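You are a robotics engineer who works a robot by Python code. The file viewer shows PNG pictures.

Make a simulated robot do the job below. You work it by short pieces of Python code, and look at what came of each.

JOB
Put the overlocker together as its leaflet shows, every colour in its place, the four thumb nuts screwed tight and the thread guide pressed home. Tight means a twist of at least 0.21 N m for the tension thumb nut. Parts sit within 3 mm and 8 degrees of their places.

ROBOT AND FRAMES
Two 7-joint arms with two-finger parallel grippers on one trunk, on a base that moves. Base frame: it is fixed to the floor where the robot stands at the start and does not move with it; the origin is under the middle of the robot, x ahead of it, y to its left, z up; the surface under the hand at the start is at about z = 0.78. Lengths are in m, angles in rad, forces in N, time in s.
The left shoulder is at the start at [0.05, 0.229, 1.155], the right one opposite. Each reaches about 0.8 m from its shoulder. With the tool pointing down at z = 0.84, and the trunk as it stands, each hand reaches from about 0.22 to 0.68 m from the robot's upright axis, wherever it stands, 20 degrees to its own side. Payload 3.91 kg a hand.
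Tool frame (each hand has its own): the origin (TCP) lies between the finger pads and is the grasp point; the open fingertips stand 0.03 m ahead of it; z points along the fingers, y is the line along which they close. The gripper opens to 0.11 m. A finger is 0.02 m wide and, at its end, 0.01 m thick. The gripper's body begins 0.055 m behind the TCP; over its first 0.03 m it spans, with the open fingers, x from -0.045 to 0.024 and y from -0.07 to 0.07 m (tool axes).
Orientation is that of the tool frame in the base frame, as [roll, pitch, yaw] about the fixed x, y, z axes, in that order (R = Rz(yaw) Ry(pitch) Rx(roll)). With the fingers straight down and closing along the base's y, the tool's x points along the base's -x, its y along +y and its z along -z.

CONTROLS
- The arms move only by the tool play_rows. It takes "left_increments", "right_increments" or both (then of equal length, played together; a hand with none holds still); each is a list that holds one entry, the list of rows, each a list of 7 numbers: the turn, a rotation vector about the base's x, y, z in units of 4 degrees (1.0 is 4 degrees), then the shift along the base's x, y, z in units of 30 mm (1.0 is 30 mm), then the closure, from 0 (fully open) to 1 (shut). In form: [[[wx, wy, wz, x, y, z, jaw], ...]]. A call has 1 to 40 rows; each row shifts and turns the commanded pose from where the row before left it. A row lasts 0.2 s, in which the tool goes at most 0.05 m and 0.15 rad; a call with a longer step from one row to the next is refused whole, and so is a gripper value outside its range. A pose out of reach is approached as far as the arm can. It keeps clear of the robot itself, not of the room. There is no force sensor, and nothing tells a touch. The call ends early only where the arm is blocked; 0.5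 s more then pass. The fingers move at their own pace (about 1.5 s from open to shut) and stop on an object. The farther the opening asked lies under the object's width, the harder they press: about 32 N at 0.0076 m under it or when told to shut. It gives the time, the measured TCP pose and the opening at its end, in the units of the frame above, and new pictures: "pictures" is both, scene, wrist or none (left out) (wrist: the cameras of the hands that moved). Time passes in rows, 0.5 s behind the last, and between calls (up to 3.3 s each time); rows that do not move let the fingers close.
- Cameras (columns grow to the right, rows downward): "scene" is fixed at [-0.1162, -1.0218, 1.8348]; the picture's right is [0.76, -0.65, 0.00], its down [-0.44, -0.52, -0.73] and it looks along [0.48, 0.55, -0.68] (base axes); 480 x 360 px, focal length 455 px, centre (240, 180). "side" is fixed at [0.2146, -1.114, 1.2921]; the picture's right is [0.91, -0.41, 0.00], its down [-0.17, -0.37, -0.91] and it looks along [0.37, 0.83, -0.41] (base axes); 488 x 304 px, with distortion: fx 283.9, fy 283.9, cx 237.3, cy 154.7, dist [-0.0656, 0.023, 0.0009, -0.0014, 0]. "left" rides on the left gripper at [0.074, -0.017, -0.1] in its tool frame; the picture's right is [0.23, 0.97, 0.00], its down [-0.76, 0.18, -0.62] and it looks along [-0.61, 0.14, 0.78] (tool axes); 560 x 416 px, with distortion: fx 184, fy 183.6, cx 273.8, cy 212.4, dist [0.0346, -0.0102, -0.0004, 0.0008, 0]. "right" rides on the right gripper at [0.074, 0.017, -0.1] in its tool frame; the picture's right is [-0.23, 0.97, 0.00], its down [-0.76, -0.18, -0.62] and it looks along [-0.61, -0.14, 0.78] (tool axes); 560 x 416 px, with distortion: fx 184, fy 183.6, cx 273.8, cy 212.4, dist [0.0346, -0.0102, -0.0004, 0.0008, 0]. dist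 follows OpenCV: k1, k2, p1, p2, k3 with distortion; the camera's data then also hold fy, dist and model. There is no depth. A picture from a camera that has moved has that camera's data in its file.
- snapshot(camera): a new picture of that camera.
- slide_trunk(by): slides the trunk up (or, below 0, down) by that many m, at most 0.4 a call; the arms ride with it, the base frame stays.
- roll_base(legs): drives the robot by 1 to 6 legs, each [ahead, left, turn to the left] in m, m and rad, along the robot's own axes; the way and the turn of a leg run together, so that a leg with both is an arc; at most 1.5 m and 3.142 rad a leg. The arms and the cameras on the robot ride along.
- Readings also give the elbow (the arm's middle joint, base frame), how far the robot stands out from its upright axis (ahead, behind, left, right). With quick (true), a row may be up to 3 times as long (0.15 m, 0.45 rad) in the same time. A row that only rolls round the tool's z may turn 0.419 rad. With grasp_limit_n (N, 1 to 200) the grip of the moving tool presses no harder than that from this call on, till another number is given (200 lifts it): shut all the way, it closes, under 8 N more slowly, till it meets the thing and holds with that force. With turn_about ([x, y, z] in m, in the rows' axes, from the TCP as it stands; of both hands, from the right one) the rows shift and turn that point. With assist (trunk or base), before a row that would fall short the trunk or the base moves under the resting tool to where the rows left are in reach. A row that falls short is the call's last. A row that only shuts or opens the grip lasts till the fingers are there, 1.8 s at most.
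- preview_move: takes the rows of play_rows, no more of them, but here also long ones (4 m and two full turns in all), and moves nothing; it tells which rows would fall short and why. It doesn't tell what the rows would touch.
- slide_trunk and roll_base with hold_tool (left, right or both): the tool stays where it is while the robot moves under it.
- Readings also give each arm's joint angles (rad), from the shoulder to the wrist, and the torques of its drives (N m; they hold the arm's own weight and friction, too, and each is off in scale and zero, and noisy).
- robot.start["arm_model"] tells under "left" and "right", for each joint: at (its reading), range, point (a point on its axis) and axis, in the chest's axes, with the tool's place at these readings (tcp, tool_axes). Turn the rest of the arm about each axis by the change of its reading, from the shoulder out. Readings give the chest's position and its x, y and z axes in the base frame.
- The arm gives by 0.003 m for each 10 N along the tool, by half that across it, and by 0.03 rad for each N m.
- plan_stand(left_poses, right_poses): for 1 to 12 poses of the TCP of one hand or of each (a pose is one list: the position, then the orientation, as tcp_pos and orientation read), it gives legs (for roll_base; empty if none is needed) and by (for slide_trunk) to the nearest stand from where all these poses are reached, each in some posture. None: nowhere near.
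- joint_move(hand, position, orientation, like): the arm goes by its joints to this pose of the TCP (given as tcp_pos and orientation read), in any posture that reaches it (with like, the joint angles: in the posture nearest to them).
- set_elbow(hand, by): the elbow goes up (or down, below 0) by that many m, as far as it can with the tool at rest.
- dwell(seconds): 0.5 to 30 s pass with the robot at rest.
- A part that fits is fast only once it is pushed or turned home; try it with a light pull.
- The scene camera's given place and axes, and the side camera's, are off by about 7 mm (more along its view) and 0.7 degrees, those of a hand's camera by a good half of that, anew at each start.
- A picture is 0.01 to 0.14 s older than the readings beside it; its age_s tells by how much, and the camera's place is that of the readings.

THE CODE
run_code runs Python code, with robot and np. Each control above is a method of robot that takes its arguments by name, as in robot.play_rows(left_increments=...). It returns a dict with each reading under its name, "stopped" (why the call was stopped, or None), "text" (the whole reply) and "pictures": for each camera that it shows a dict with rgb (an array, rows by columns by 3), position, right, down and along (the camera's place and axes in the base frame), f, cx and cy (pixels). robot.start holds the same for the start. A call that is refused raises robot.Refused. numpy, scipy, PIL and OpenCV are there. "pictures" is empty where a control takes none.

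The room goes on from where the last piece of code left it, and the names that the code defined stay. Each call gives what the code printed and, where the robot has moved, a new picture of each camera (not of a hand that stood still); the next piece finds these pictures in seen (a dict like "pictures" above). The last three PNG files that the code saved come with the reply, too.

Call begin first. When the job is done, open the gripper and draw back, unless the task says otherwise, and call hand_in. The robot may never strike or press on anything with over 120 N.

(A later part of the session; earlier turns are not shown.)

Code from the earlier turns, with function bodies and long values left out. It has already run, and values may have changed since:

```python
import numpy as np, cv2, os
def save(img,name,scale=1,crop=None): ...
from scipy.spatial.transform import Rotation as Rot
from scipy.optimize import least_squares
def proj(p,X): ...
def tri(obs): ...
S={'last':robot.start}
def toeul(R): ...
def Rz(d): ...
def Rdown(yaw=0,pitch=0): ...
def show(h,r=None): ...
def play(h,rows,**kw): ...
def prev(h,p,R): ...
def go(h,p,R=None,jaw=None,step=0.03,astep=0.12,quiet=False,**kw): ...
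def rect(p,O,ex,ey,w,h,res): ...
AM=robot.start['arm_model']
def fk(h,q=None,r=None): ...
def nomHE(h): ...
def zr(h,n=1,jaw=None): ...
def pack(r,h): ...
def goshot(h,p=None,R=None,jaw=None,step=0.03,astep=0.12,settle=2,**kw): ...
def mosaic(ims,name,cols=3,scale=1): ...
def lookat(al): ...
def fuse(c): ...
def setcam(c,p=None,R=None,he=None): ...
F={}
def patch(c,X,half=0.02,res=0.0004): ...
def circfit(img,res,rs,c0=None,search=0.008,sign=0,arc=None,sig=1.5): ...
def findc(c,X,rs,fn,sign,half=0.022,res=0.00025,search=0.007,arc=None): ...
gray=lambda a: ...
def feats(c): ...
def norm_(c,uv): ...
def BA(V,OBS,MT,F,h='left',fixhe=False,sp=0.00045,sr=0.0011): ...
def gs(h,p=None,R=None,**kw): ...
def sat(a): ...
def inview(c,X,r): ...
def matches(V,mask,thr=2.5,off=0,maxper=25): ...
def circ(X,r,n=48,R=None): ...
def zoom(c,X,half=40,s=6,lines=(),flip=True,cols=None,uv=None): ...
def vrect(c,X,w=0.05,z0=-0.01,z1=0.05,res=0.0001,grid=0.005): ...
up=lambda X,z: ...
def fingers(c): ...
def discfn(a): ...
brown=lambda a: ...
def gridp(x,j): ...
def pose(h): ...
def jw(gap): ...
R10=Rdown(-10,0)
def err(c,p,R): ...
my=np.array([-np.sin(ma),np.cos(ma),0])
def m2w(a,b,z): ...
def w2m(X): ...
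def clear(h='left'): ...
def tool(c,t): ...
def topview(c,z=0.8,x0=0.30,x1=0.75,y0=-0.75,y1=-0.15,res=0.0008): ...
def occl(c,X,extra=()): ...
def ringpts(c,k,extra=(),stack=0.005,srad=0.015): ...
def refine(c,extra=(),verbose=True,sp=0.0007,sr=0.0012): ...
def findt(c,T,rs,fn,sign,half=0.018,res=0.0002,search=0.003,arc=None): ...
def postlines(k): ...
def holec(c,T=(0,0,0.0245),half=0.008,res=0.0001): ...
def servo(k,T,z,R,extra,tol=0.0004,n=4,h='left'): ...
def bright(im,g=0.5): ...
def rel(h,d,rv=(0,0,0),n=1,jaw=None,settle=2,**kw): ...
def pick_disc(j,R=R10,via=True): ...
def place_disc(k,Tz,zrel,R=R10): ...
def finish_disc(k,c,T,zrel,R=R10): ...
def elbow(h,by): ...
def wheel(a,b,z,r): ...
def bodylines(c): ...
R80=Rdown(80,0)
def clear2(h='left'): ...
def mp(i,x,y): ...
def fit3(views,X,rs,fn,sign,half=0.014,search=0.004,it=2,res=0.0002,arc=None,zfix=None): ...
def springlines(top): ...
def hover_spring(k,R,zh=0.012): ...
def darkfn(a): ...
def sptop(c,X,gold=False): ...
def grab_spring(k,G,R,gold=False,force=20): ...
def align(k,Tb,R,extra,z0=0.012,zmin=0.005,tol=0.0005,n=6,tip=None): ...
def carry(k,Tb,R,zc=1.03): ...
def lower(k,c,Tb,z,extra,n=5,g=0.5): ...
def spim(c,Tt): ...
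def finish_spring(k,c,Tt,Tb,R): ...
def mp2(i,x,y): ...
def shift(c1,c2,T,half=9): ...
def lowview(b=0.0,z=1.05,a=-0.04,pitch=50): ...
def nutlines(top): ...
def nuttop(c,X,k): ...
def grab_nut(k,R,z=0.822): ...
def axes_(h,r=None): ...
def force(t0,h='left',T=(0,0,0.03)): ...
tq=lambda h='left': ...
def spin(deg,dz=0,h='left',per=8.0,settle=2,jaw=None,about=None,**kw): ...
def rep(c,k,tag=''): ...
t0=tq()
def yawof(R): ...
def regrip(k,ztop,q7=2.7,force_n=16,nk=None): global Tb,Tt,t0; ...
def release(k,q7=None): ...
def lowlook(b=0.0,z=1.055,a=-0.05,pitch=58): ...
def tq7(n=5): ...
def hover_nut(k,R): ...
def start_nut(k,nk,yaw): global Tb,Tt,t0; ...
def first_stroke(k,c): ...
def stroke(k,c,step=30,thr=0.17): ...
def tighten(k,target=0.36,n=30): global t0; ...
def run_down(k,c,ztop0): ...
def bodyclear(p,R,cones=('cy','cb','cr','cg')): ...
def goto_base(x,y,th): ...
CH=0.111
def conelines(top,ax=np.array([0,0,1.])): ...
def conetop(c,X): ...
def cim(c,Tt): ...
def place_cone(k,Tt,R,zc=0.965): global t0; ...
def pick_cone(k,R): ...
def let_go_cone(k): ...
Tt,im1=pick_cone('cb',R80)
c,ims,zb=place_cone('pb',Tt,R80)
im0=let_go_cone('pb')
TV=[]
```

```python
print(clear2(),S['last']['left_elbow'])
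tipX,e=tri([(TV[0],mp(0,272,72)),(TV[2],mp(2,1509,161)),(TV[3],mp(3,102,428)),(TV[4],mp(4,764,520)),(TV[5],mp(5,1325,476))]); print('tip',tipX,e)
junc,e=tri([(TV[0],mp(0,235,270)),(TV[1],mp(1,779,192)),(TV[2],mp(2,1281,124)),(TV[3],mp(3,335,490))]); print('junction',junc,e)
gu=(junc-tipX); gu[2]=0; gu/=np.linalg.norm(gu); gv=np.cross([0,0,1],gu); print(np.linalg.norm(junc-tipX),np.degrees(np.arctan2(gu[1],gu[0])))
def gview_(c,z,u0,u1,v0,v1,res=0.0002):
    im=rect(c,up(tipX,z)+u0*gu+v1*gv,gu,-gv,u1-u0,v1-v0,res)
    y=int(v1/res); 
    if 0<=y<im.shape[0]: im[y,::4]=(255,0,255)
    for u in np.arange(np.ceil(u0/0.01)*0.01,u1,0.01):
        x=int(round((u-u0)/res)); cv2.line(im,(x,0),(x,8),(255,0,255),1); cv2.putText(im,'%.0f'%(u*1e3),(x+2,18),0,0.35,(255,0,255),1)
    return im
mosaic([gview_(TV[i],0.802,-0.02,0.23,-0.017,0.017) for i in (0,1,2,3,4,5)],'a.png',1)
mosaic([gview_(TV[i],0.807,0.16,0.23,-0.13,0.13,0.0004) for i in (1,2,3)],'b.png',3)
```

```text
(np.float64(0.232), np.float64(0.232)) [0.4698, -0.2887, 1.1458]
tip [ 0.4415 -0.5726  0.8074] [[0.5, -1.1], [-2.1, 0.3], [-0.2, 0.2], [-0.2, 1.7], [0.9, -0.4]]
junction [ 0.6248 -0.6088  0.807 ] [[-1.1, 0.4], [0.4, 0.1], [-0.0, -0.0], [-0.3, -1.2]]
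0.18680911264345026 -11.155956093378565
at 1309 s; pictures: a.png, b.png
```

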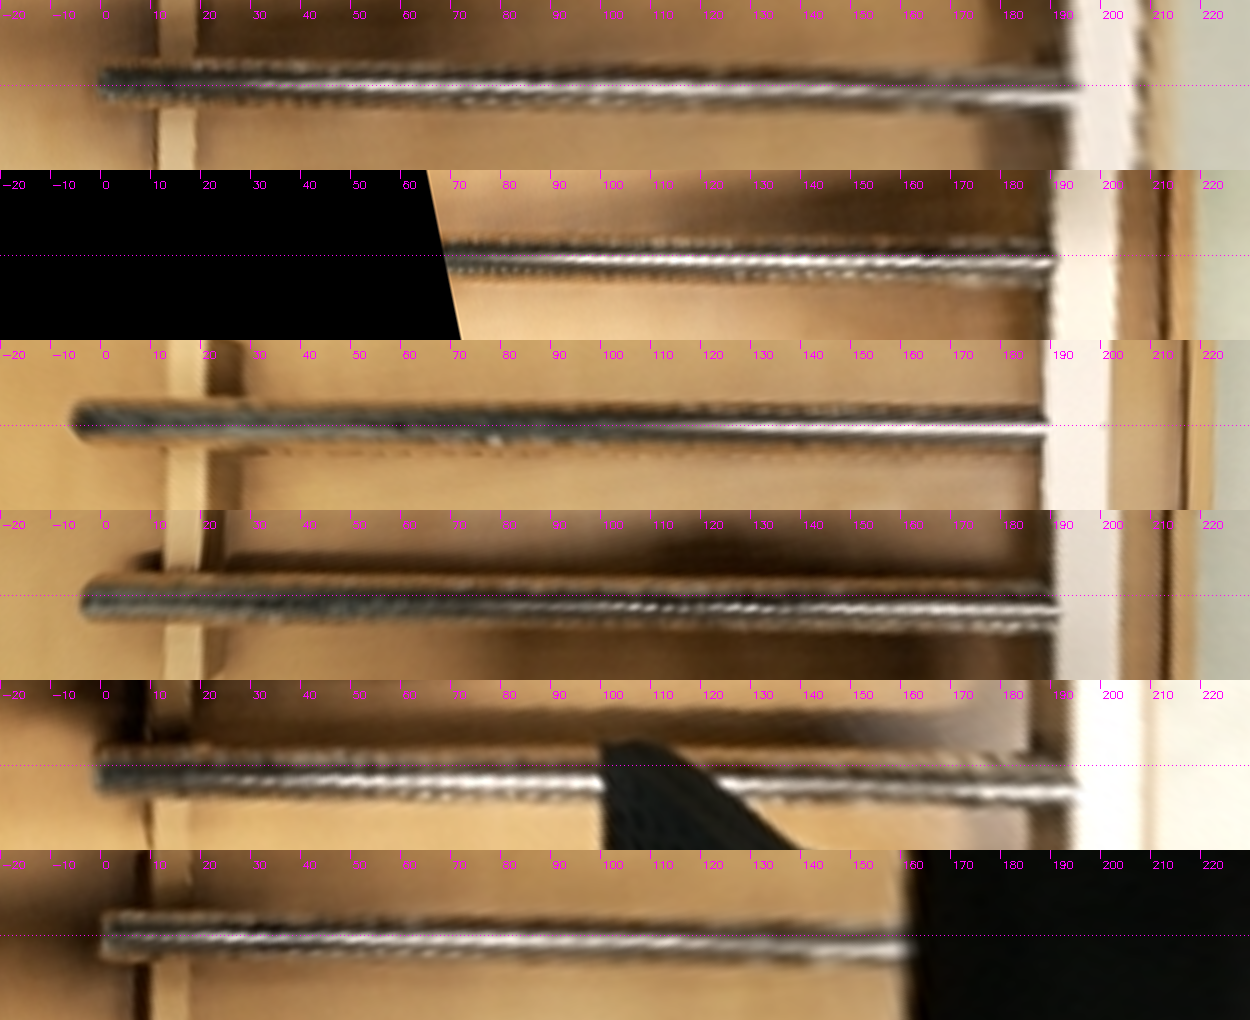

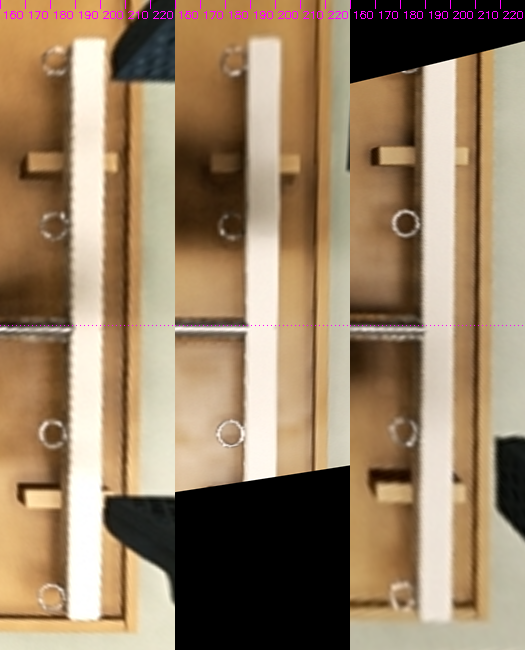

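```python
gu=Rz(-11.6)@np.array([1.,0,0]); gv=np.cross([0,0,1],gu); GT=up(tipX,0.803)-0.002*gu   # rod tip
def ik(h,p,R,base,cz,q0):
    r={'chest axes':Rz(np.degrees(base[2])).T.tolist(),'chest position':[base[0],base[1],cz]}
    rg=np.array(AM[h]['range'])
    def f(q):
        P_,Rf=fk(h,q,r); return np.r_[(P_[-1]-p)*10,Rot.from_matrix(Rf@R.T).as_rotvec(),0.002*(q-rg.mean(1))/(rg[:,1]-rg[:,0])]
    s=least_squares(f,np.clip(q0,rg[:,0]+0.09,rg[:,1]-0.09),bounds=(rg[:,0]+0.08,rg[:,1]-0.08),max_nfev=60)
    return np.abs(s.fun[:6]).max(),s.x,fk(h,s.x,r)[0][3]
def kneegap(b):
    n=Rz(-9.6)@np.array([1.,0,0]); k=np.array([b[0],b[1],0])+Rz(np.degrees(b[2]))@np.array([0.2,0.18,0]); return (np.array([0.29,-0.70,0])-k)@n
for th in (45,38):
    Rg=Rdown(-11.6,-th); Gp=GT+0.156*gu; pg_=Gp-0.022*Rg[:,2]
    for b in [(0.02,-0.50,-0.53),(0.02,-0.50,-0.9),(0.04,-0.42,-0.9),(0.01,-0.58,-0.9),(0.01,-0.58,-1.2),(0.03,-0.45,-1.2)]:
        for cz in (1.16,1.24):
            e,q,el=ik('left',pg_,Rg,b,cz,np.array([1.6,0.4,-1.8,0.8,2.2,-1.6,1.0])); print(th,b,cz,'knee',round(kneegap(b),3),'err',round(e,3),q.round(2),el.round(2))
```

```text
45 (0.02, -0.5, -0.53) 1.16 knee 0.049 err 0.227 [ 1.3   0.1  -1.86  0.13  2.11 -1.74  0.37] [ 0.44 -0.47  1.07]
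45 (0.02, -0.5, -0.53) 1.24 knee 0.049 err 0.333 [ 1.18  0.09 -1.75  0.13  1.98 -1.52  0.35] [ 0.43 -0.46  1.12]
45 (0.02, -0.5, -0.9) 1.16 knee 0.031 err 0.0 [ 1.16  0.7  -1.52  0.55  1.98 -1.89  0.52] [ 0.52 -0.46  1.06]
45 (0.02, -0.5, -0.9) 1.24 knee 0.031 err 0.074 [ 1.07  0.48 -1.73  0.13  2.13 -1.76  0.27] [ 0.48 -0.51  1.1 ]
45 (0.04, -0.42, -0.9) 1.16 knee 0.024 err 0.025 [ 1.23  0.37 -1.73  0.13  2.14 -1.9   0.44] [ 0.5  -0.48  1.06]
45 (0.04, -0.42, -0.9) 1.24 knee 0.024 err 0.139 [ 1.11  0.36 -1.67  0.13  2.09 -1.67  0.41] [ 0.49 -0.47  1.11]
45 (0.01, -0.58, -0.9) 1.16 knee 0.027 err 0.0 [ 1.18  0.94 -1.67  0.77  2.08 -1.82  0.47] [ 0.52 -0.47  1.08]
45 (0.01, -0.58, -0.9) 1.24 knee 0.027 err 0.008 [ 1.01  0.59 -1.67  0.13  2.06 -1.83  0.15] [ 0.48 -0.56  1.09]
45 (0.01, -0.58, -1.2) 1.16 knee 0.039 err 0.0 [ 1.01  1.43 -1.7   1.06  2.24 -1.65  0.43] [ 0.54 -0.48  1.12]
45 (0.01, -0.58, -1.2) 1.24 knee 0.039 err 0.0 [ 0.6   1.2  -1.3   0.76  2.14 -1.64  0.31] [ 0.53 -0.51  1.14]
45 (0.03, -0.45, -1.2) 1.16 knee 0.041 err 0.0 [ 1.1   1.15 -1.63  0.91  2.22 -1.7   0.63] [ 0.56 -0.43  1.09]
45 (0.03, -0.45, -1.2) 1.24 knee 0.041 err 0.0 [ 0.85  0.91 -1.34  0.53  2.04 -1.72  0.46] [ 0.54 -0.48  1.11]
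38 (0.02, -0.5, -0.53) 1.16 knee 0.049 err 0.138 [ 1.31  0.08 -1.91  0.13  2.12 -1.73  0.37] [ 0.44 -0.47  1.07]
38 (0.02, -0.5, -0.53) 1.24 knee 0.049 err 0.24 [ 1.18  0.08 -1.78  0.13  1.98 -1.51  0.35] [ 0.43 -0.47  1.12]
38 (0.02, -0.5, -0.9) 1.16 knee 0.031 err 0.0 [ 1.16  0.83 -1.47  0.83  1.92 -1.76  0.65] [ 0.53 -0.42  1.07]
38 (0.02, -0.5, -0.9) 1.24 knee 0.031 err 0.0 [ 1.04  0.6  -1.45  0.4   1.86 -1.7   0.42] [ 0.5  -0.48  1.11]
38 (0.04, -0.42, -0.9) 1.16 knee 0.024 err 0.0 [ 1.22  0.58 -1.54  0.59  1.96 -1.76  0.67] [ 0.53 -0.42  1.07]
38 (0.04, -0.42, -0.9) 1.24 knee 0.024 err 0.051 [ 1.12  0.35 -1.71  0.13  2.09 -1.66  0.41] [ 0.48 -0.47  1.11]
38 (0.01, -0.58, -0.9) 1.16 knee 0.027 err 0.0 [ 1.19  1.05 -1.63  0.99  2.   -1.69  0.57] [ 0.52 -0.44  1.09]
38 (0.01, -0.58, -0.9) 1.24 knee 0.027 err 0.0 [ 0.99  0.86 -1.51  0.68  1.93 -1.64  0.42] [ 0.51 -0.48  1.12]
38 (0.01, -0.58, -1.2) 1.16 knee 0.039 err 0.0 [ 0.77  1.52 -1.4   1.23  2.15 -1.53  0.51] [ 0.54 -0.46  1.14]
38 (0.01, -0.58, -1.2) 1.24 knee 0.039 err 0.0 [ 0.65  1.32 -1.42  0.99  2.18 -1.44  0.39] [ 0.54 -0.49  1.17]
38 (0.03, -0.45, -1.2) 1.16 knee 0.041 err 0.0 [ 1.26  1.23 -1.81  1.1   2.21 -1.53  0.69] [ 0.57 -0.42  1.12]
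38 (0.03, -0.45, -1.2) 1.24 knee 0.041 err 0.0 [ 0.82  1.05 -1.33  0.83  2.02 -1.55  0.6 ] [ 0.55 -0.44  1.13]
at 1309 s; pictures: none, as the robot has not moved
```

```python
c=TV[0]
for th,u in ((45,0.15),(45,0.14),(48,0.15)):
    T=np.array([u*np.cos(np.radians(th)),0,0.022+u*np.sin(np.radians(th))]); print(th,u,proj(c,tool(c,T)))
go('left',[0.47,-0.56,1.08],Rdown(-30,0),step=0.04,jaw=jw(0.035),quiet=True)
r=robot.roll_base(legs=[[-0.015,-0.04,0.0],[0,0,-0.67]]); S['last']=r; print(r['robot x, y, heading'],r['stopped'],r['left_tcp_pos'],r['right_tcp_pos'],kneegap(r['robot x, y, heading']))
Rg=Rdown(-11.6,-45); UG=0.148; Gp=GT+UG*gu; pg_=Gp-0.022*Rg[:,2]
for cz in (1.18,1.24): print(ik('left',pg_,Rg,r['robot x, y, heading'],cz,np.array([1.0,1.2,-1.7,0.8,2.2,-1.6,0.5])))
```

```text
45 0.15 [[303.8062  22.0769]]
45 0.14 [[302.1327  32.4716]]
48 0.15 [[301.0299  32.0133]]
[-0.0174, -0.5326, -1.197] None [0.3038, -0.8571, 1.0799] [-0.2225, -0.9126, 1.1987] 0.07369125955471084
(np.float64(1.1292247532601607e-05), array([ 0.9101,  1.2111, -1.5017,  0.7619,  2.1642, -1.7509,  0.3997]), array([ 0.5148, -0.4868,  1.1027]))
(np.float64(4.224762365305398e-06), array([ 0.765 ,  0.9653, -1.2983,  0.3656,  2.01  , -1.7872,  0.2268]), array([ 0.4912, -0.534 ,  1.105 ]))
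at 1314 s; pictures: scene, right, left, side
```

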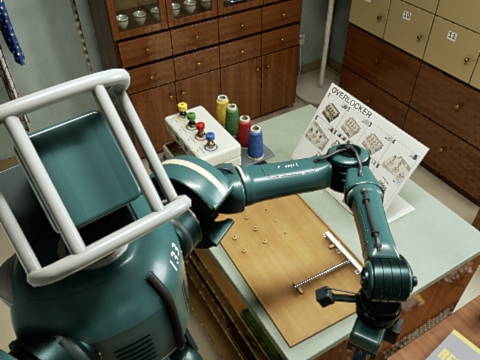

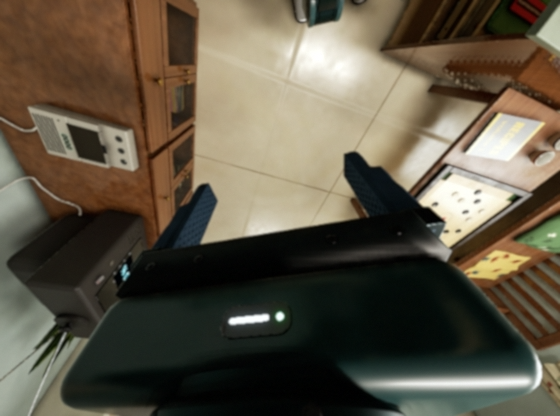

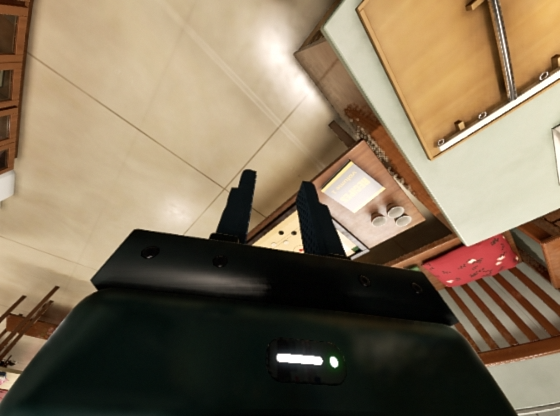

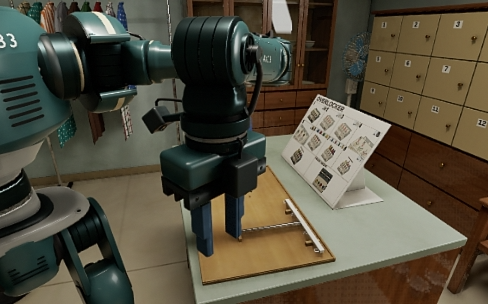

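```python
r=robot.slide_trunk(by=-0.045); S['last']=r; print(r['chest position'],r['stopped'])
go('left',[0.55,-0.62,0.96],Rdown(-11.6,0),step=0.04,quiet=True)
print(prev('left',pg_+[0,0,0.04],Rg))
go('left',pg_+[0,0,0.08],Rdown(-11.6,-30),quiet=True)
print(prev('left',pg_,Rg))
c=gs('left',pg_+[0,0,0.035],Rg,step=0.015); show('left'); print(err(c,pg_+[0,0,0.035],Rg),S['last']['left_elbow'])
def guidelines(tip,u,v):
    n=np.cross(u,v); L=[np.array([tip+0.005*v,tip+0.19*u+0.005*v]),np.array([tip-0.005*v,tip+0.19*u-0.005*v]),np.array([tip+0.005*v,tip-0.005*v])]
    L.append(np.array([tip+a*u+b*v+0.004*n for a,b in ((0.19,-0.116),(0.202,-0.116),(0.202,0.116),(0.19,0.116),(0.19,-0.116))]))
    return [np.vstack([np.linspace(l[i],l[i+1],12) for i in range(len(l)-1)]) for l in L]
save(zoom(c,None,130,4,guidelines(GT,gu,gv),uv=(285,125),cols=[(255,0,255)]*4),'a.png')
```

```text
[-0.018, -0.5313, 1.1866] None
every row is in reach
every row is in reach
left t 1319.9 pos [0.6017, -0.6056, 0.8524] ori [-3.141, -0.784, 2.937] gap 0.0356 q [1.077, 1.253, -1.703, 0.819, 2.236, -1.749, 0.414] stopped None
(array([ 2.4, -1.1, -1.3]), array([-0.6, -1. , -2. ])) [0.5181, -0.4846, 1.134]
at 1320 s; pictures: scene, right, left, side, a.png
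```

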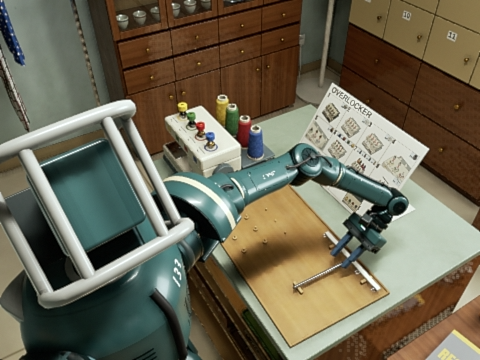

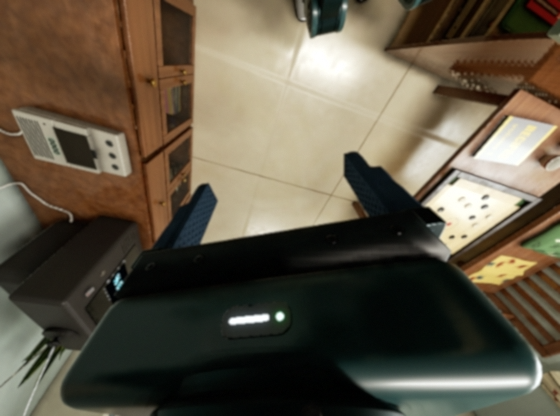

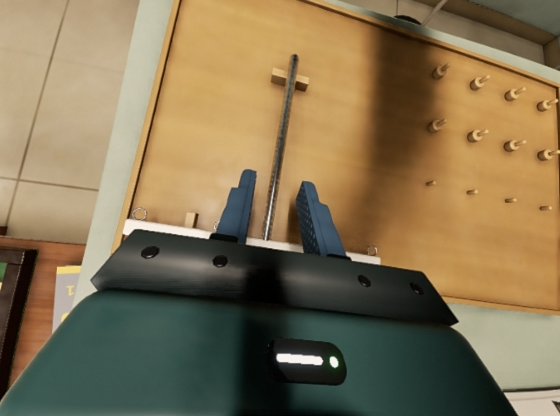

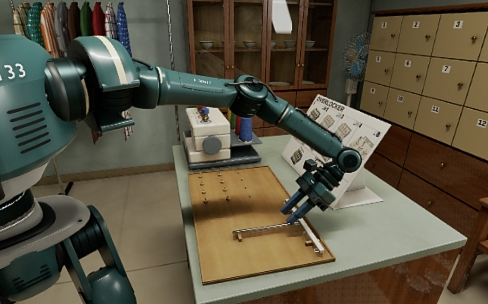

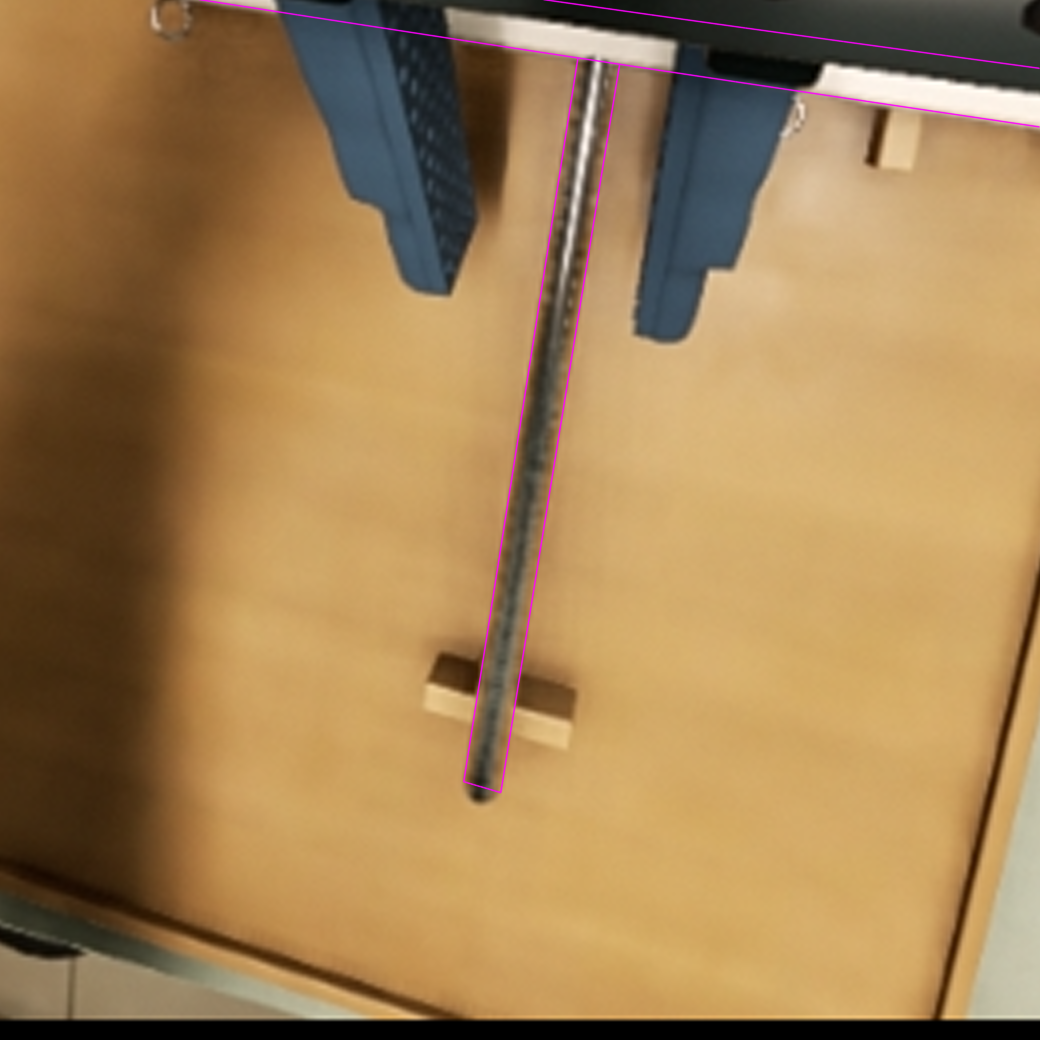

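```python
c=gs('left',pg_+[0,0,0.012],Rg,jaw=jw(0.026),step=0.008); t0=tq()
c0=gs('left',pg_+[0,0,0.0005],Rg,step=0.005); print(err(c0,pg_,Rg),force(t0))
r=play('left',zr('left',5,1.0),grasp_limit_n=200,pictures='wrist'); cg=fuse(pack(r,'left')); print('gap',cg['gap'],err(cg,pg_,Rg))
Rm=Rot.from_matrix([c0['R'],cg['R']]).mean().as_matrix(); pm=(c0['p']+cg['p'])/2
Ttip=Rm.T@(GT-pm); Tu=Rm.T@gu; Tv=Rm.T@gv; print(Ttip,Tu,Tv)
rel('left',[0,0,0.02],n=5,settle=0); ch=rel('left',[0,0,0.08],n=5); print('gap',ch['gap'])
def gl(c): return guidelines(tool(c,Ttip),c['R']@Tu,c['R']@Tv)
mosaic([zoom(x,None,115,3,gl(x),uv=(285,112),cols=[(255,0,255)]*4) for x in (cg,ch)],'a.png',2)
```

```text
(array([ 0.3, -0.4,  0.9]), array([ 0.1, -0.1,  5.4])) (array([-0.4,  0.2, -0.7]), np.float64(-0.01))
gap 0.0086 (array([ 1.4, -0.4,  1.5]), array([4.2, 5.5, 7.5]))
[0.104  0.0013 0.1285] [-0.7049 -0.0065 -0.7093] [-0.0057  1.     -0.0035]
gap 0.0086
at 1327 s; pictures: scene, left, side, a.png
```

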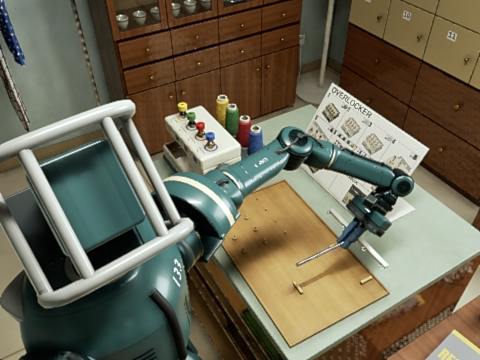

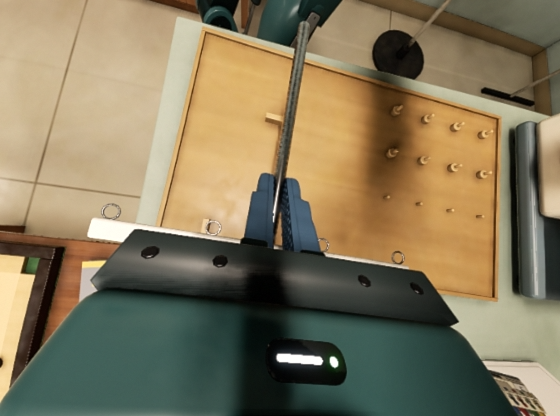

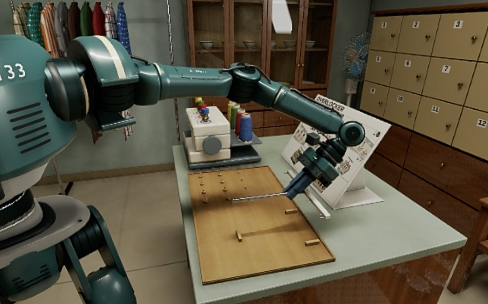

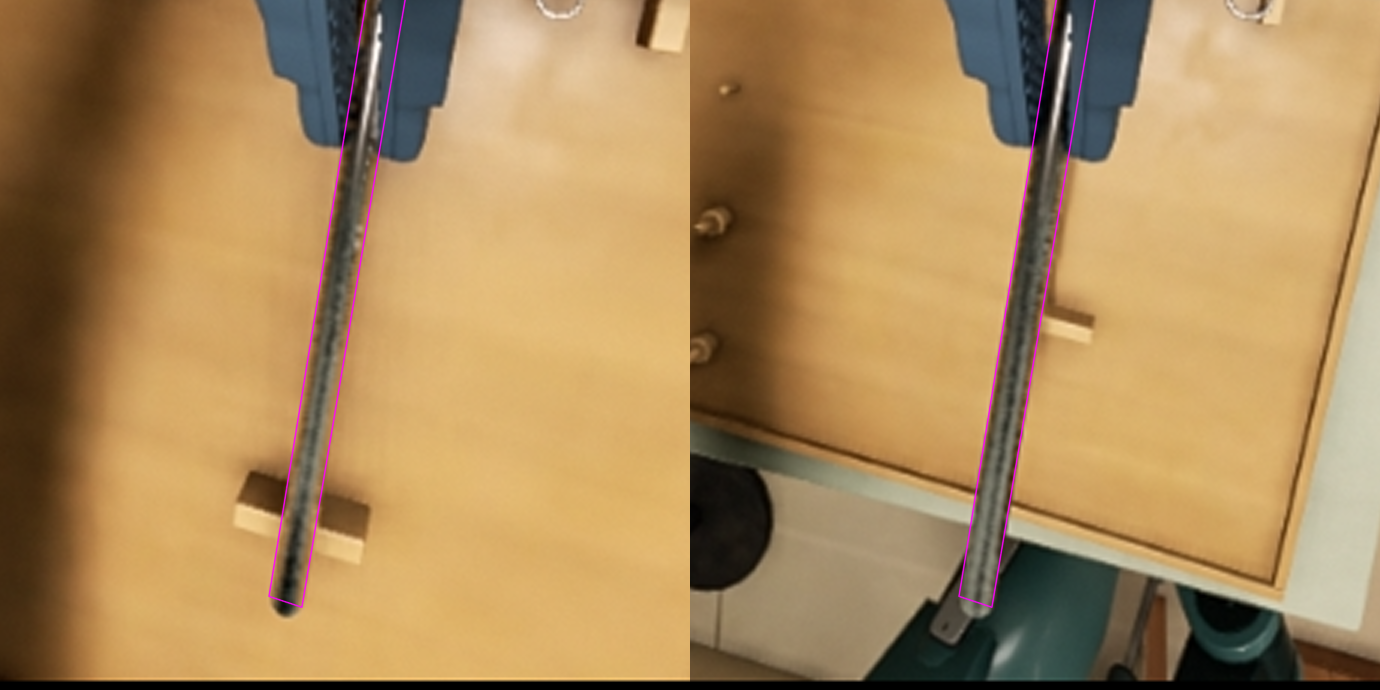

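```python
go('left',[0.58,-0.58,1.0],Rdown(-11.6,-25),step=0.02,astep=0.08,quiet=True)
go('left',[0.53,-0.50,1.04],Rdown(-11.6,0),step=0.02,astep=0.08)
r=robot.slide_trunk(by=0.045,hold_tool='left'); S['last']=r; print(r['chest position'],r['stopped'],r['left_tcp_pos'])
print(kneegap((0.03,-0.28,-0.40)))
r=robot.roll_base(legs=[[0,0,0.8]],hold_tool='left'); S['last']=r; print(r['robot x, y, heading'],r['stopped'],r['left_tcp_pos'],r['left_finger_gap'])
bx_,by_,h=r['robot x, y, heading']; d=Rz(np.degrees(-h))@np.array([0.025-bx_,-0.29-by_,0])
if not r['stopped']:
    r=robot.roll_base(legs=[[float(d[0]),float(d[1]),0.0]],hold_tool='left'); S['last']=r; print(r['robot x, y, heading'],r['stopped'],r['left_tcp_pos'],r['left_finger_gap'])
show('left')
```

```text
left t 1329.7 pos [0.5278, -0.4996, 1.0375] ori [3.138, -0.008, 2.942] gap 0.0086 q [1.466, 2.25, -1.401, 2.182, 1.679, -1.611, 0.941] stopped None
[-0.0187, -0.5314, 1.2358] None [0.5274, -0.501, 1.0375]
0.09031584764387571
[-0.0156, -0.5323, -0.41] None [0.5281, -0.5081, 1.0374] 0.0086
[0.0238, -0.2859, -0.413] None [0.5283, -0.5068, 1.0376] 0.0086
left t 1343.4 pos [0.5283, -0.5068, 1.0376] ori [-3.14, -0.001, 2.931] gap 0.0086 q [1.529, 0.084, -1.51, 1.04, 1.504, -1.599, 1.154] stopped None
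at 1343 s; pictures: scene, right, left, side
```

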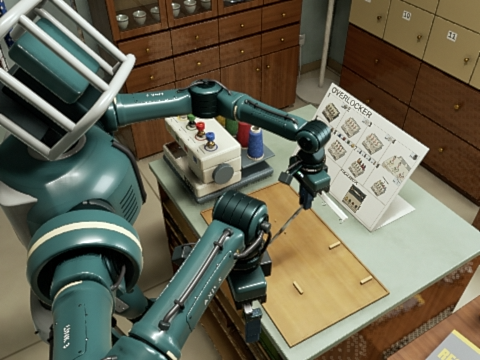

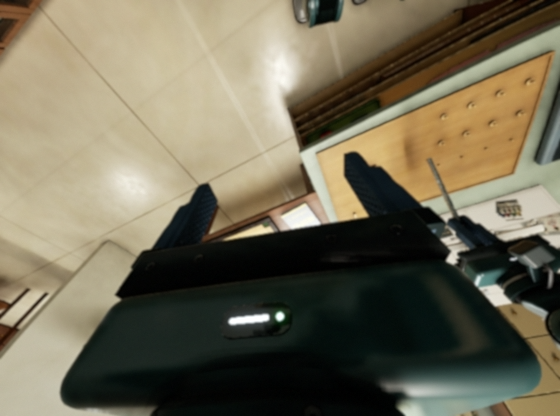

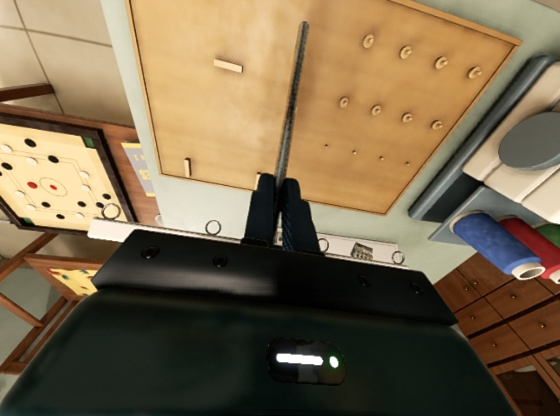

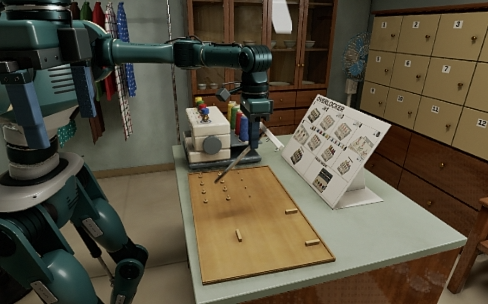

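```python
Tn=np.cross(Tu,Tv); Rp=np.stack([[0,0,1.],my,np.cross([0,0,1.],my)],1)@np.stack([Tu,Tv,Tn],1).T; print(np.degrees(toeul(Rp)))
SK=F['sock'].copy()
def gpose(X): return np.array(X)-Rp@Ttip
go('left',gpose(m2w(0.12,-0.33,1.02)),Rp,step=0.025,astep=0.08); 
print(prev('left',gpose(up(SK,1.02)),Rp))
ca=gs('left',gpose(up(SK,1.02)),Rp,step=0.025); show('left'); print(clear2(),(tool(ca,Ttip)-SK)*1e3)
c=gs('left',gpose(up(SK,0.94)),Rp,step=0.012); print(clear2(),(tool(c,Ttip)-SK)*1e3)
c=gs('left',gpose(up(SK,0.912)),Rp,step=0.008); print(clear2(),(tool(c,Ttip)-SK)*1e3,c['gap'])
def socklines(): return [circ(SK,0.0059),circ(SK,0.0087)]
def tipview(c,half=22,s=12): 
    return bright(zoom(c,tool(c,Ttip),half,s,[circ(tool(c,Ttip),0.005)]+socklines()),0.7)
mosaic([tipview(ca),tipview(c),bright(zoom(c,tool(c,Ttip),22,12),0.7)],'a.png',3)
```

```text
[-179.4778   44.8216  171.2797]
left t 1345.9 pos [0.5918, -0.3596, 1.184] ori [-3.135, 0.78, 2.989] gap 0.0086 q [1.794, 0.656, -1.569, 1.874, 1.005, -1.559, 1.456] stopped None
every row is in reach
left t 1349.2 pos [0.6807, -0.04, 1.1844] ori [-3.127, 0.784, 2.995] gap 0.0086 q [1.813, 1.494, -1.552, 1.829, 1.216, -1.164, 0.641] stopped None
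(np.float64(0.322), np.float64(0.297)) [  0.4317  -0.5611 120.301 ]
(np.float64(0.273), np.float64(0.233)) [ 0.3972 -0.7986 40.4348]
(np.float64(0.247), np.float64(0.206)) [-0.3578  0.067  12.9545] 0.0086
at 1352 s; pictures: scene, left, side, a.png
```

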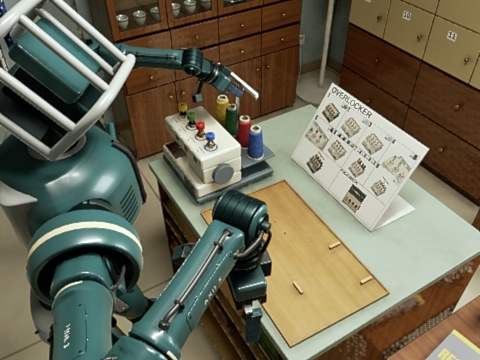

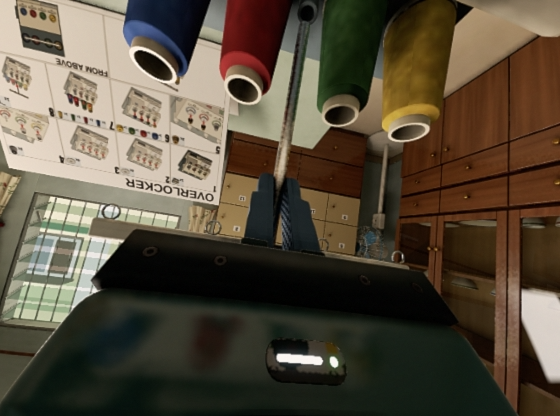

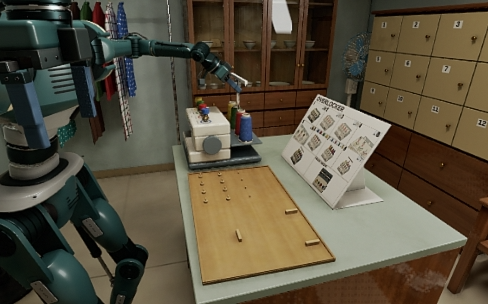

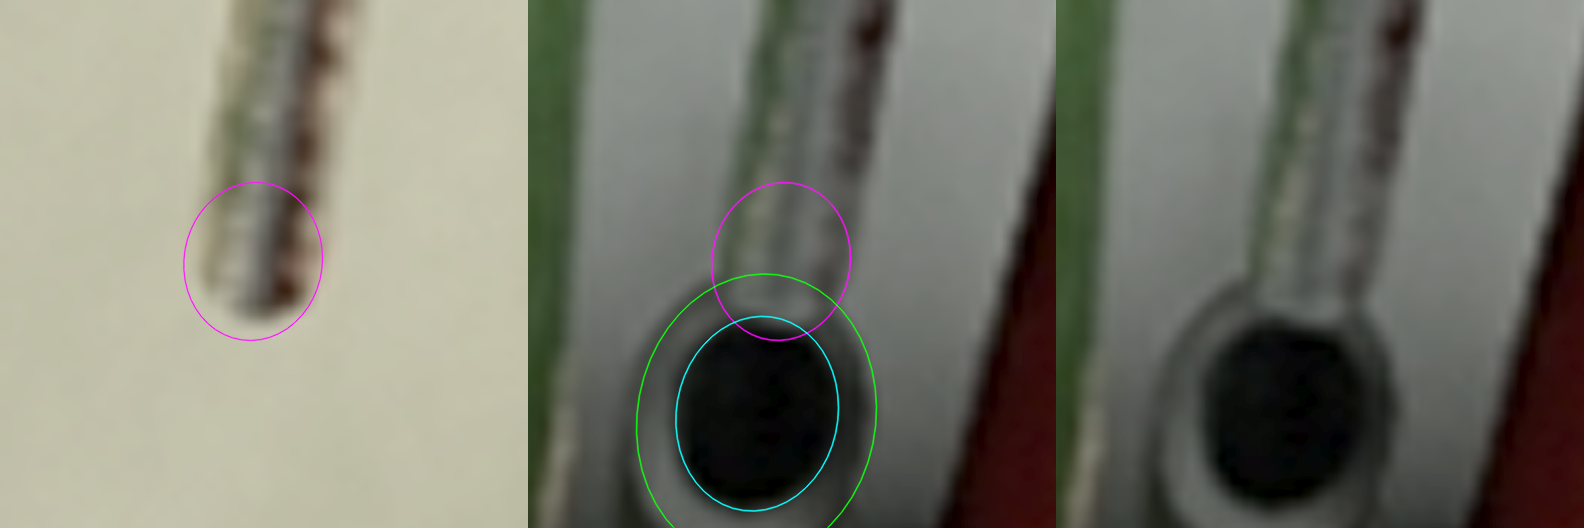

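```python
t0=tq(); ims=[]
for z in (0.905,0.901,0.898,0.895,0.892,0.889,0.886,0.883,0.880,0.877):
    e=tool(c,Ttip)-up(SK,z)-0.0003*my; g=0.5 if z>0.897 else 0.0
    c=rel('left',[-g*e[0],-g*e[1],-e[2] if z>0.897 else -0.003],n=2,settle=1); f,tw=force(t0,T=(0,0,0.022))
    print(z,((tool(c,Ttip)-SK)*1e3).round(1),'F',f,c['gap'],tq())
    if z in (0.901,0.895): ims.append(tipview(c,22,9))
    if f[2]<-6: break
ims.append(tipview(c,22,9)); mosaic(ims,'a.png',3)
```

```text
0.905 [-0.9  0.4  6.2] F [ 1.1  0.  -0.8] 0.0086 [ 5.98 -0.95  7.74  1.92 -0.43  0.85  0.16]
0.901 [ 0.6 -0.1  1.4] F [-0.4  0.6  0.1] 0.0086 [ 6.24 -0.94  7.87  2.   -0.4   0.73  0.14]
0.898 [ 0.5 -0.3 -2. ] F [ 1.5  0.2 -0.9] 0.0086 [ 6.11 -0.72  7.78  1.65 -0.46  0.84  0.14]
0.895 [ 0.7  0.1 -4.1] F [ 2.2  0.2 -1.5] 0.0086 [ 5.93 -0.83  7.6   1.54 -0.5   0.82  0.16]
0.892 [ 1.   0.  -7.4] F [ 1.3  0.3 -1.1] 0.0086 [ 5.96 -0.75  7.65  1.67 -0.43  0.79  0.14]
0.889 [  1.2  -0.1 -10. ] F [ 1.9  0.  -1.3] 0.0086 [ 5.9  -0.45  7.68  1.65 -0.46  0.85  0.15]
0.886 [  0.    1.  -13.4] F [ 0.5  0.8 -0.6] 0.0086 [ 6.07 -0.28  7.68  1.59 -0.43  0.69  0.12]
0.883 [  1.3  -0.3 -16.7] F [ 0.   0.6 -0.1] 0.0086 [ 6.42 -0.18  7.84  1.75 -0.4   0.74  0.11]
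0.88 [  0.2   0.2 -19. ] F [ 2.1  0.3 -1.3] 0.0086 [ 5.9  -0.17  7.74  1.37 -0.49  0.82  0.14]
0.877 [  0.8   0.9 -22.4] F [ 0.2 -0.1 -0.6] 0.0086 [ 5.79 -0.23  7.81  1.58 -0.27  0.83  0.09]
at 1360 s; pictures: scene, left, side, a.png
```

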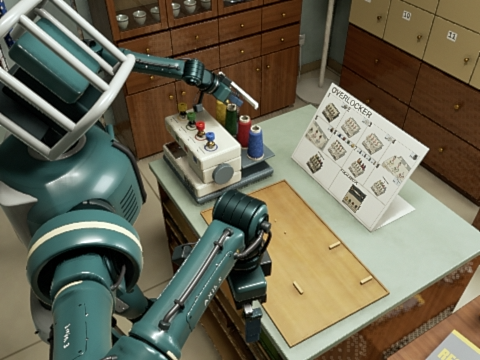

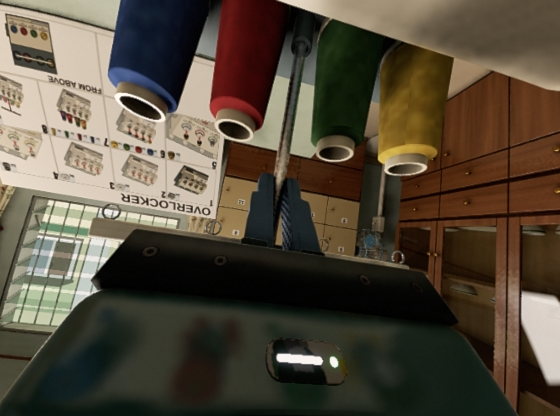

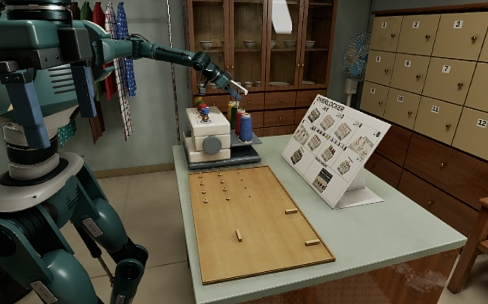

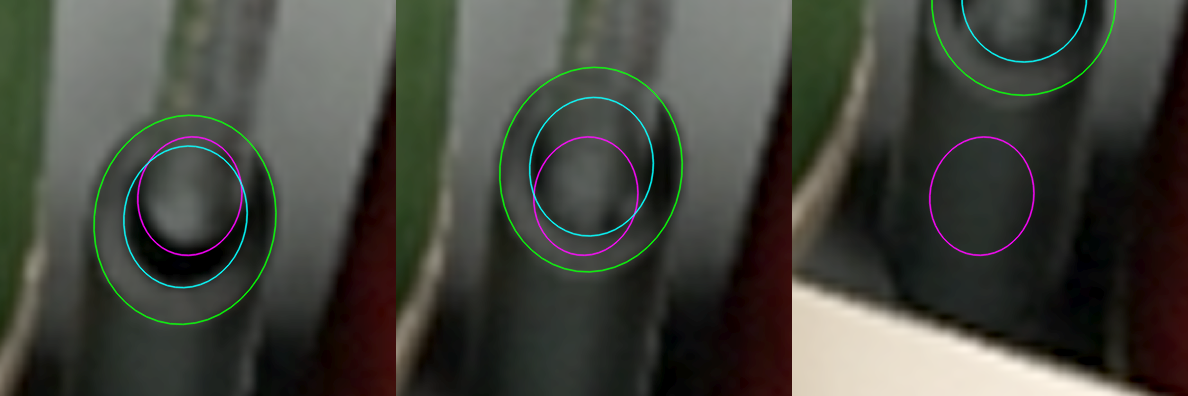

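```python
cfree=c; zc=(tool(c,Ttip)-SK)[2]*1e3; PR=[]
for i in range(16):
    c=rel('left',[0,0,-0.001],settle=1); zc-=1; f,tw=force(t0,T=(0,0,0.022)); e=(tool(c,Ttip)-SK)*1e3
    PR.append((zc,e[2],f[2])); print(round(zc,1),e.round(1),'F',f,c['gap'],S['last']['stopped'] or '')
    if f[2]<-22 or e[2]<-36 or S['last']['stopped']: break
mosaic([x['rgb'][:260,60:500] for x in (cfree,c)],'a.png',2,1.5)
```

```text
-23.4 [  0.6   0.1 -23.4] F [ 1.7  0.2 -1.3] 0.0086 
-24.4 [  0.5   0.1 -23.8] F [ 0.9  0.3 -0.9] 0.0086 
-25.4 [  0.9   0.3 -24.9] F [-1.   0.8 -0.2] 0.0086 
-26.4 [  1.    0.3 -24.8] F [-0.3 -1.3 -2.3] 0.0086 
-27.4 [  1.1   0.4 -24.8] F [-3.1 -0.7 -4.3] 0.0086 
-28.4 [  1.1   0.5 -24.8] F [-0.9 -1.5 -7. ] 0.0086 
-29.4 [  1.4   0.9 -26. ] F [ 0.6 -1.6 -8.8] 0.0086 
-30.4 [  1.5   0.9 -26.1] F [ 0.3 -1.1 -9.6] 0.0086 
-31.4 [  1.9   1.  -25.7] F [ -1.   -2.3 -11.3] 0.0086 
-32.4 [  2.3   0.8 -24.7] F [ -0.   -2.7 -13.2] 0.0086 
-33.4 [  3.1   0.7 -24.9] F [  0.5  -3.  -14.8] 0.0086 
-34.4 [  3.1   0.7 -25. ] F [ -0.7  -3.  -14.2] 0.0086 
-35.4 [  3.2   0.7 -25.9] F [ -0.1  -2.9 -16. ] 0.0086 
-36.4 [  3.9   0.3 -26. ] F [ -0.3  -4.9 -19.6] 0.0086 
-37.4 [  4.5   0.1 -25.6] F [  0.7  -4.6 -21. ] 0.0086 
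-38.4 [  4.2   0.1 -25.3] F [  0.8  -4.3 -22.1] 0.0086
at 1368 s; pictures: scene, left, side, a.png
```

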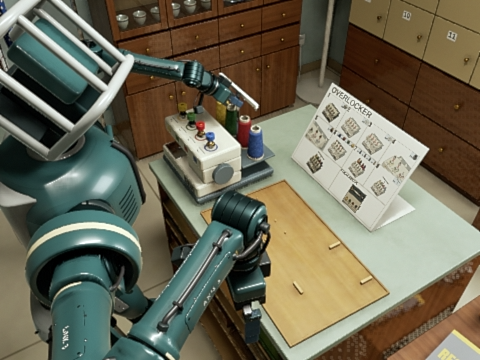

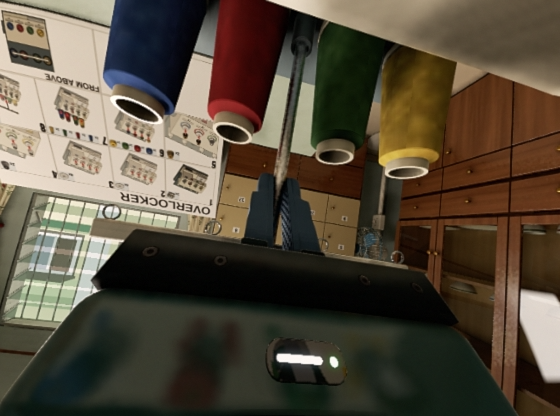

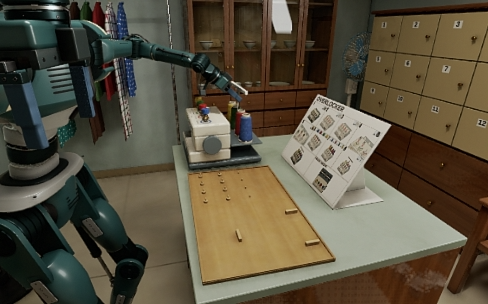

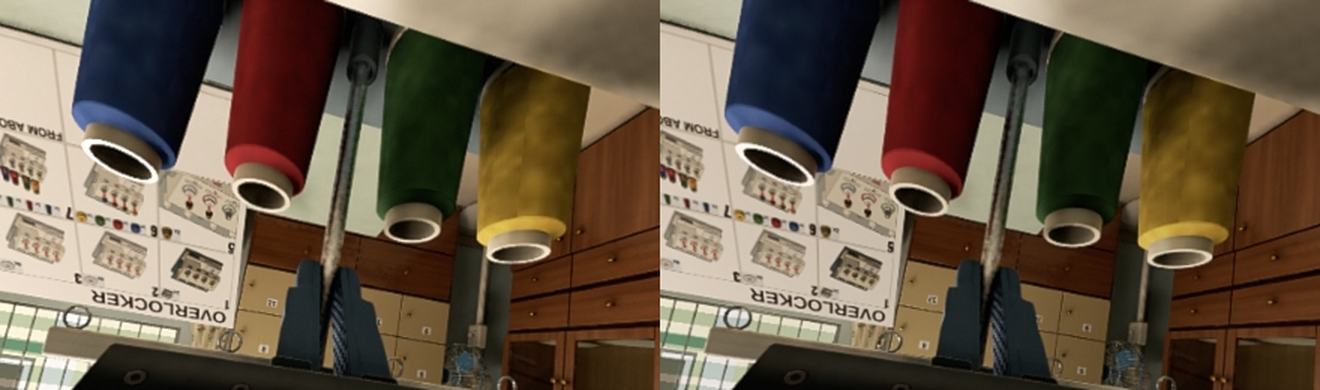

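```python
for d in (0.005,0.005,0.003,0.002,0.002,0.002,0.002):
    c=rel('left',[0,0,d],n=2,settle=1); zc+=d*1e3; f,tw=force(t0,T=(0,0,0.022)); e=(tool(c,Ttip)-SK)*1e3
    print(round(zc,1),e.round(1),'F',f,c['gap'])
    if f[2]>7 or e[2]>-21.5: break
mosaic([x['rgb'][:260,60:500] for x in (cfree,c)],'a.png',2,1.5)
```

```text
-33.4 [  4.3   0.1 -25.1] F [ -1.6  -2.4 -12.9] 0.0086
-28.4 [  4.3  -0.  -25. ] F [-4.6 -0.2 -3.6] 0.0086
-25.4 [  3.6   0.1 -24.9] F [-6.8  1.2  1.1] 0.0086
-23.4 [  2.4   0.9 -25.5] F [-5.4  0.4  4.8] 0.0086
-21.4 [  2.2   0.9 -21.9] F [-0.3  0.7 -1.9] 0.0086
-19.4 [  1.2   0.6 -20.4] F [-2.9  1.2  0.7] 0.0086
at 1373 s; pictures: scene, left, side, a.png
```

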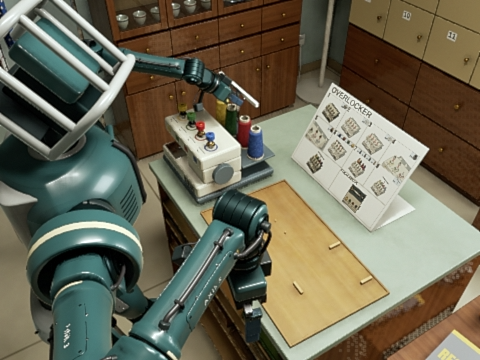

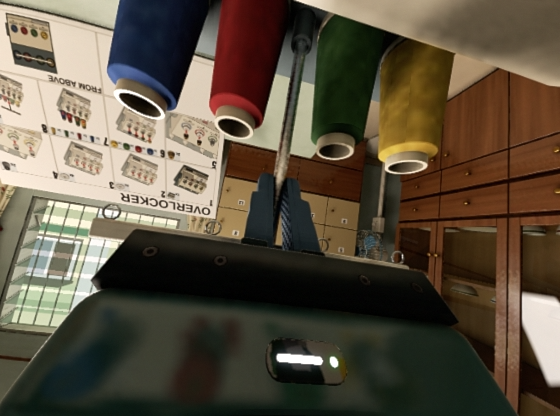

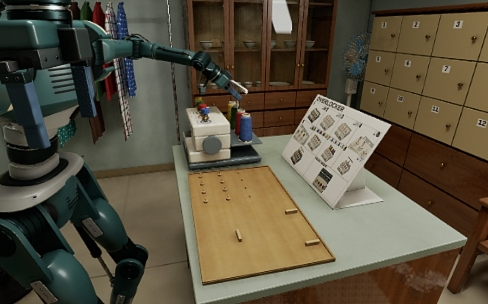

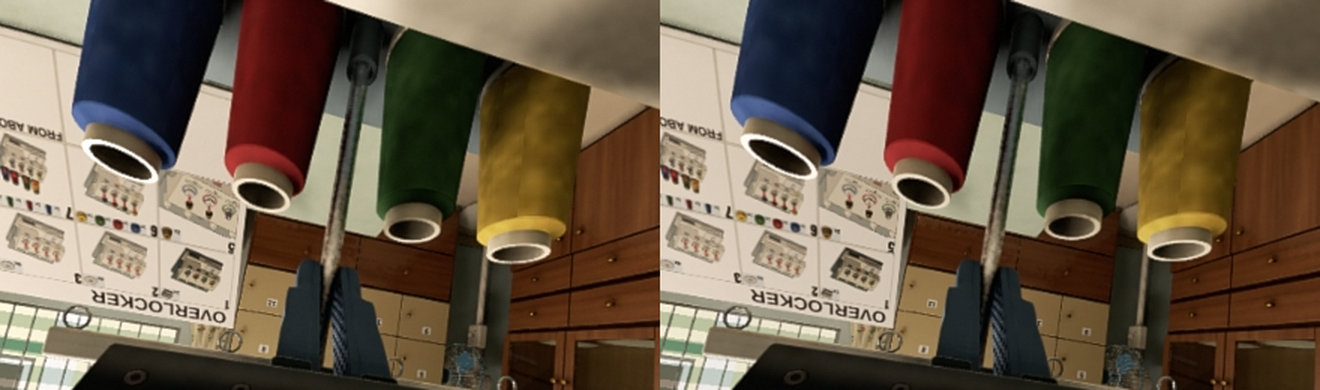

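```python
for d in (-0.002,-0.002,-0.001,-0.001):
    c=rel('left',[0,0,d],n=2,settle=1); f,tw=force(t0,T=(0,0,0.022)); e=(tool(c,Ttip)-SK)*1e3; print(e.round(1),'F',f)
    if f[2]<-3: break
c=rel('left',[0,0,0],jaw=jw(0.03),settle=3)
c1=rel('left',-0.06*c['R'][:,2]*[1,1,1]+[0,0,0.0],n=6); 
c2=gs('left',m2w(0.06,0.0,1.13),Rdown(-9.2,45),jaw=0,step=0.02); show('left')
ST=up(SK,0.8745)
def gst(c,tip=ST): return guidelines(tip,np.array([0,0,1.]),my)
mosaic([zoom(x,None,135,2.5 if False else 3,gst(x),uv=(280,125),cols=[(255,0,255)]*4) for x in (c1,c2)],'a.png',2)
```

```text
[  1.5  -0.3 -20.9] F [-2.2  0.1 -1.8]
[  1.7   0.6 -22.7] F [-3.9  0.3 -2. ]
[  1.6   0.1 -26. ] F [-3.1  0.3 -1. ]
[  1.7   0.2 -25.9] F [-4.4  0.3 -2.1]
left t 1381.1 pos [0.5999, -0.0272, 1.1297] ori [3.141, 0.784, 2.978] gap 0.11 q [1.621, 1.756, -1.485, 2.162, 1.126, -1.079, 0.761] stopped None
at 1381 s; pictures: scene, left, side, a.png
```

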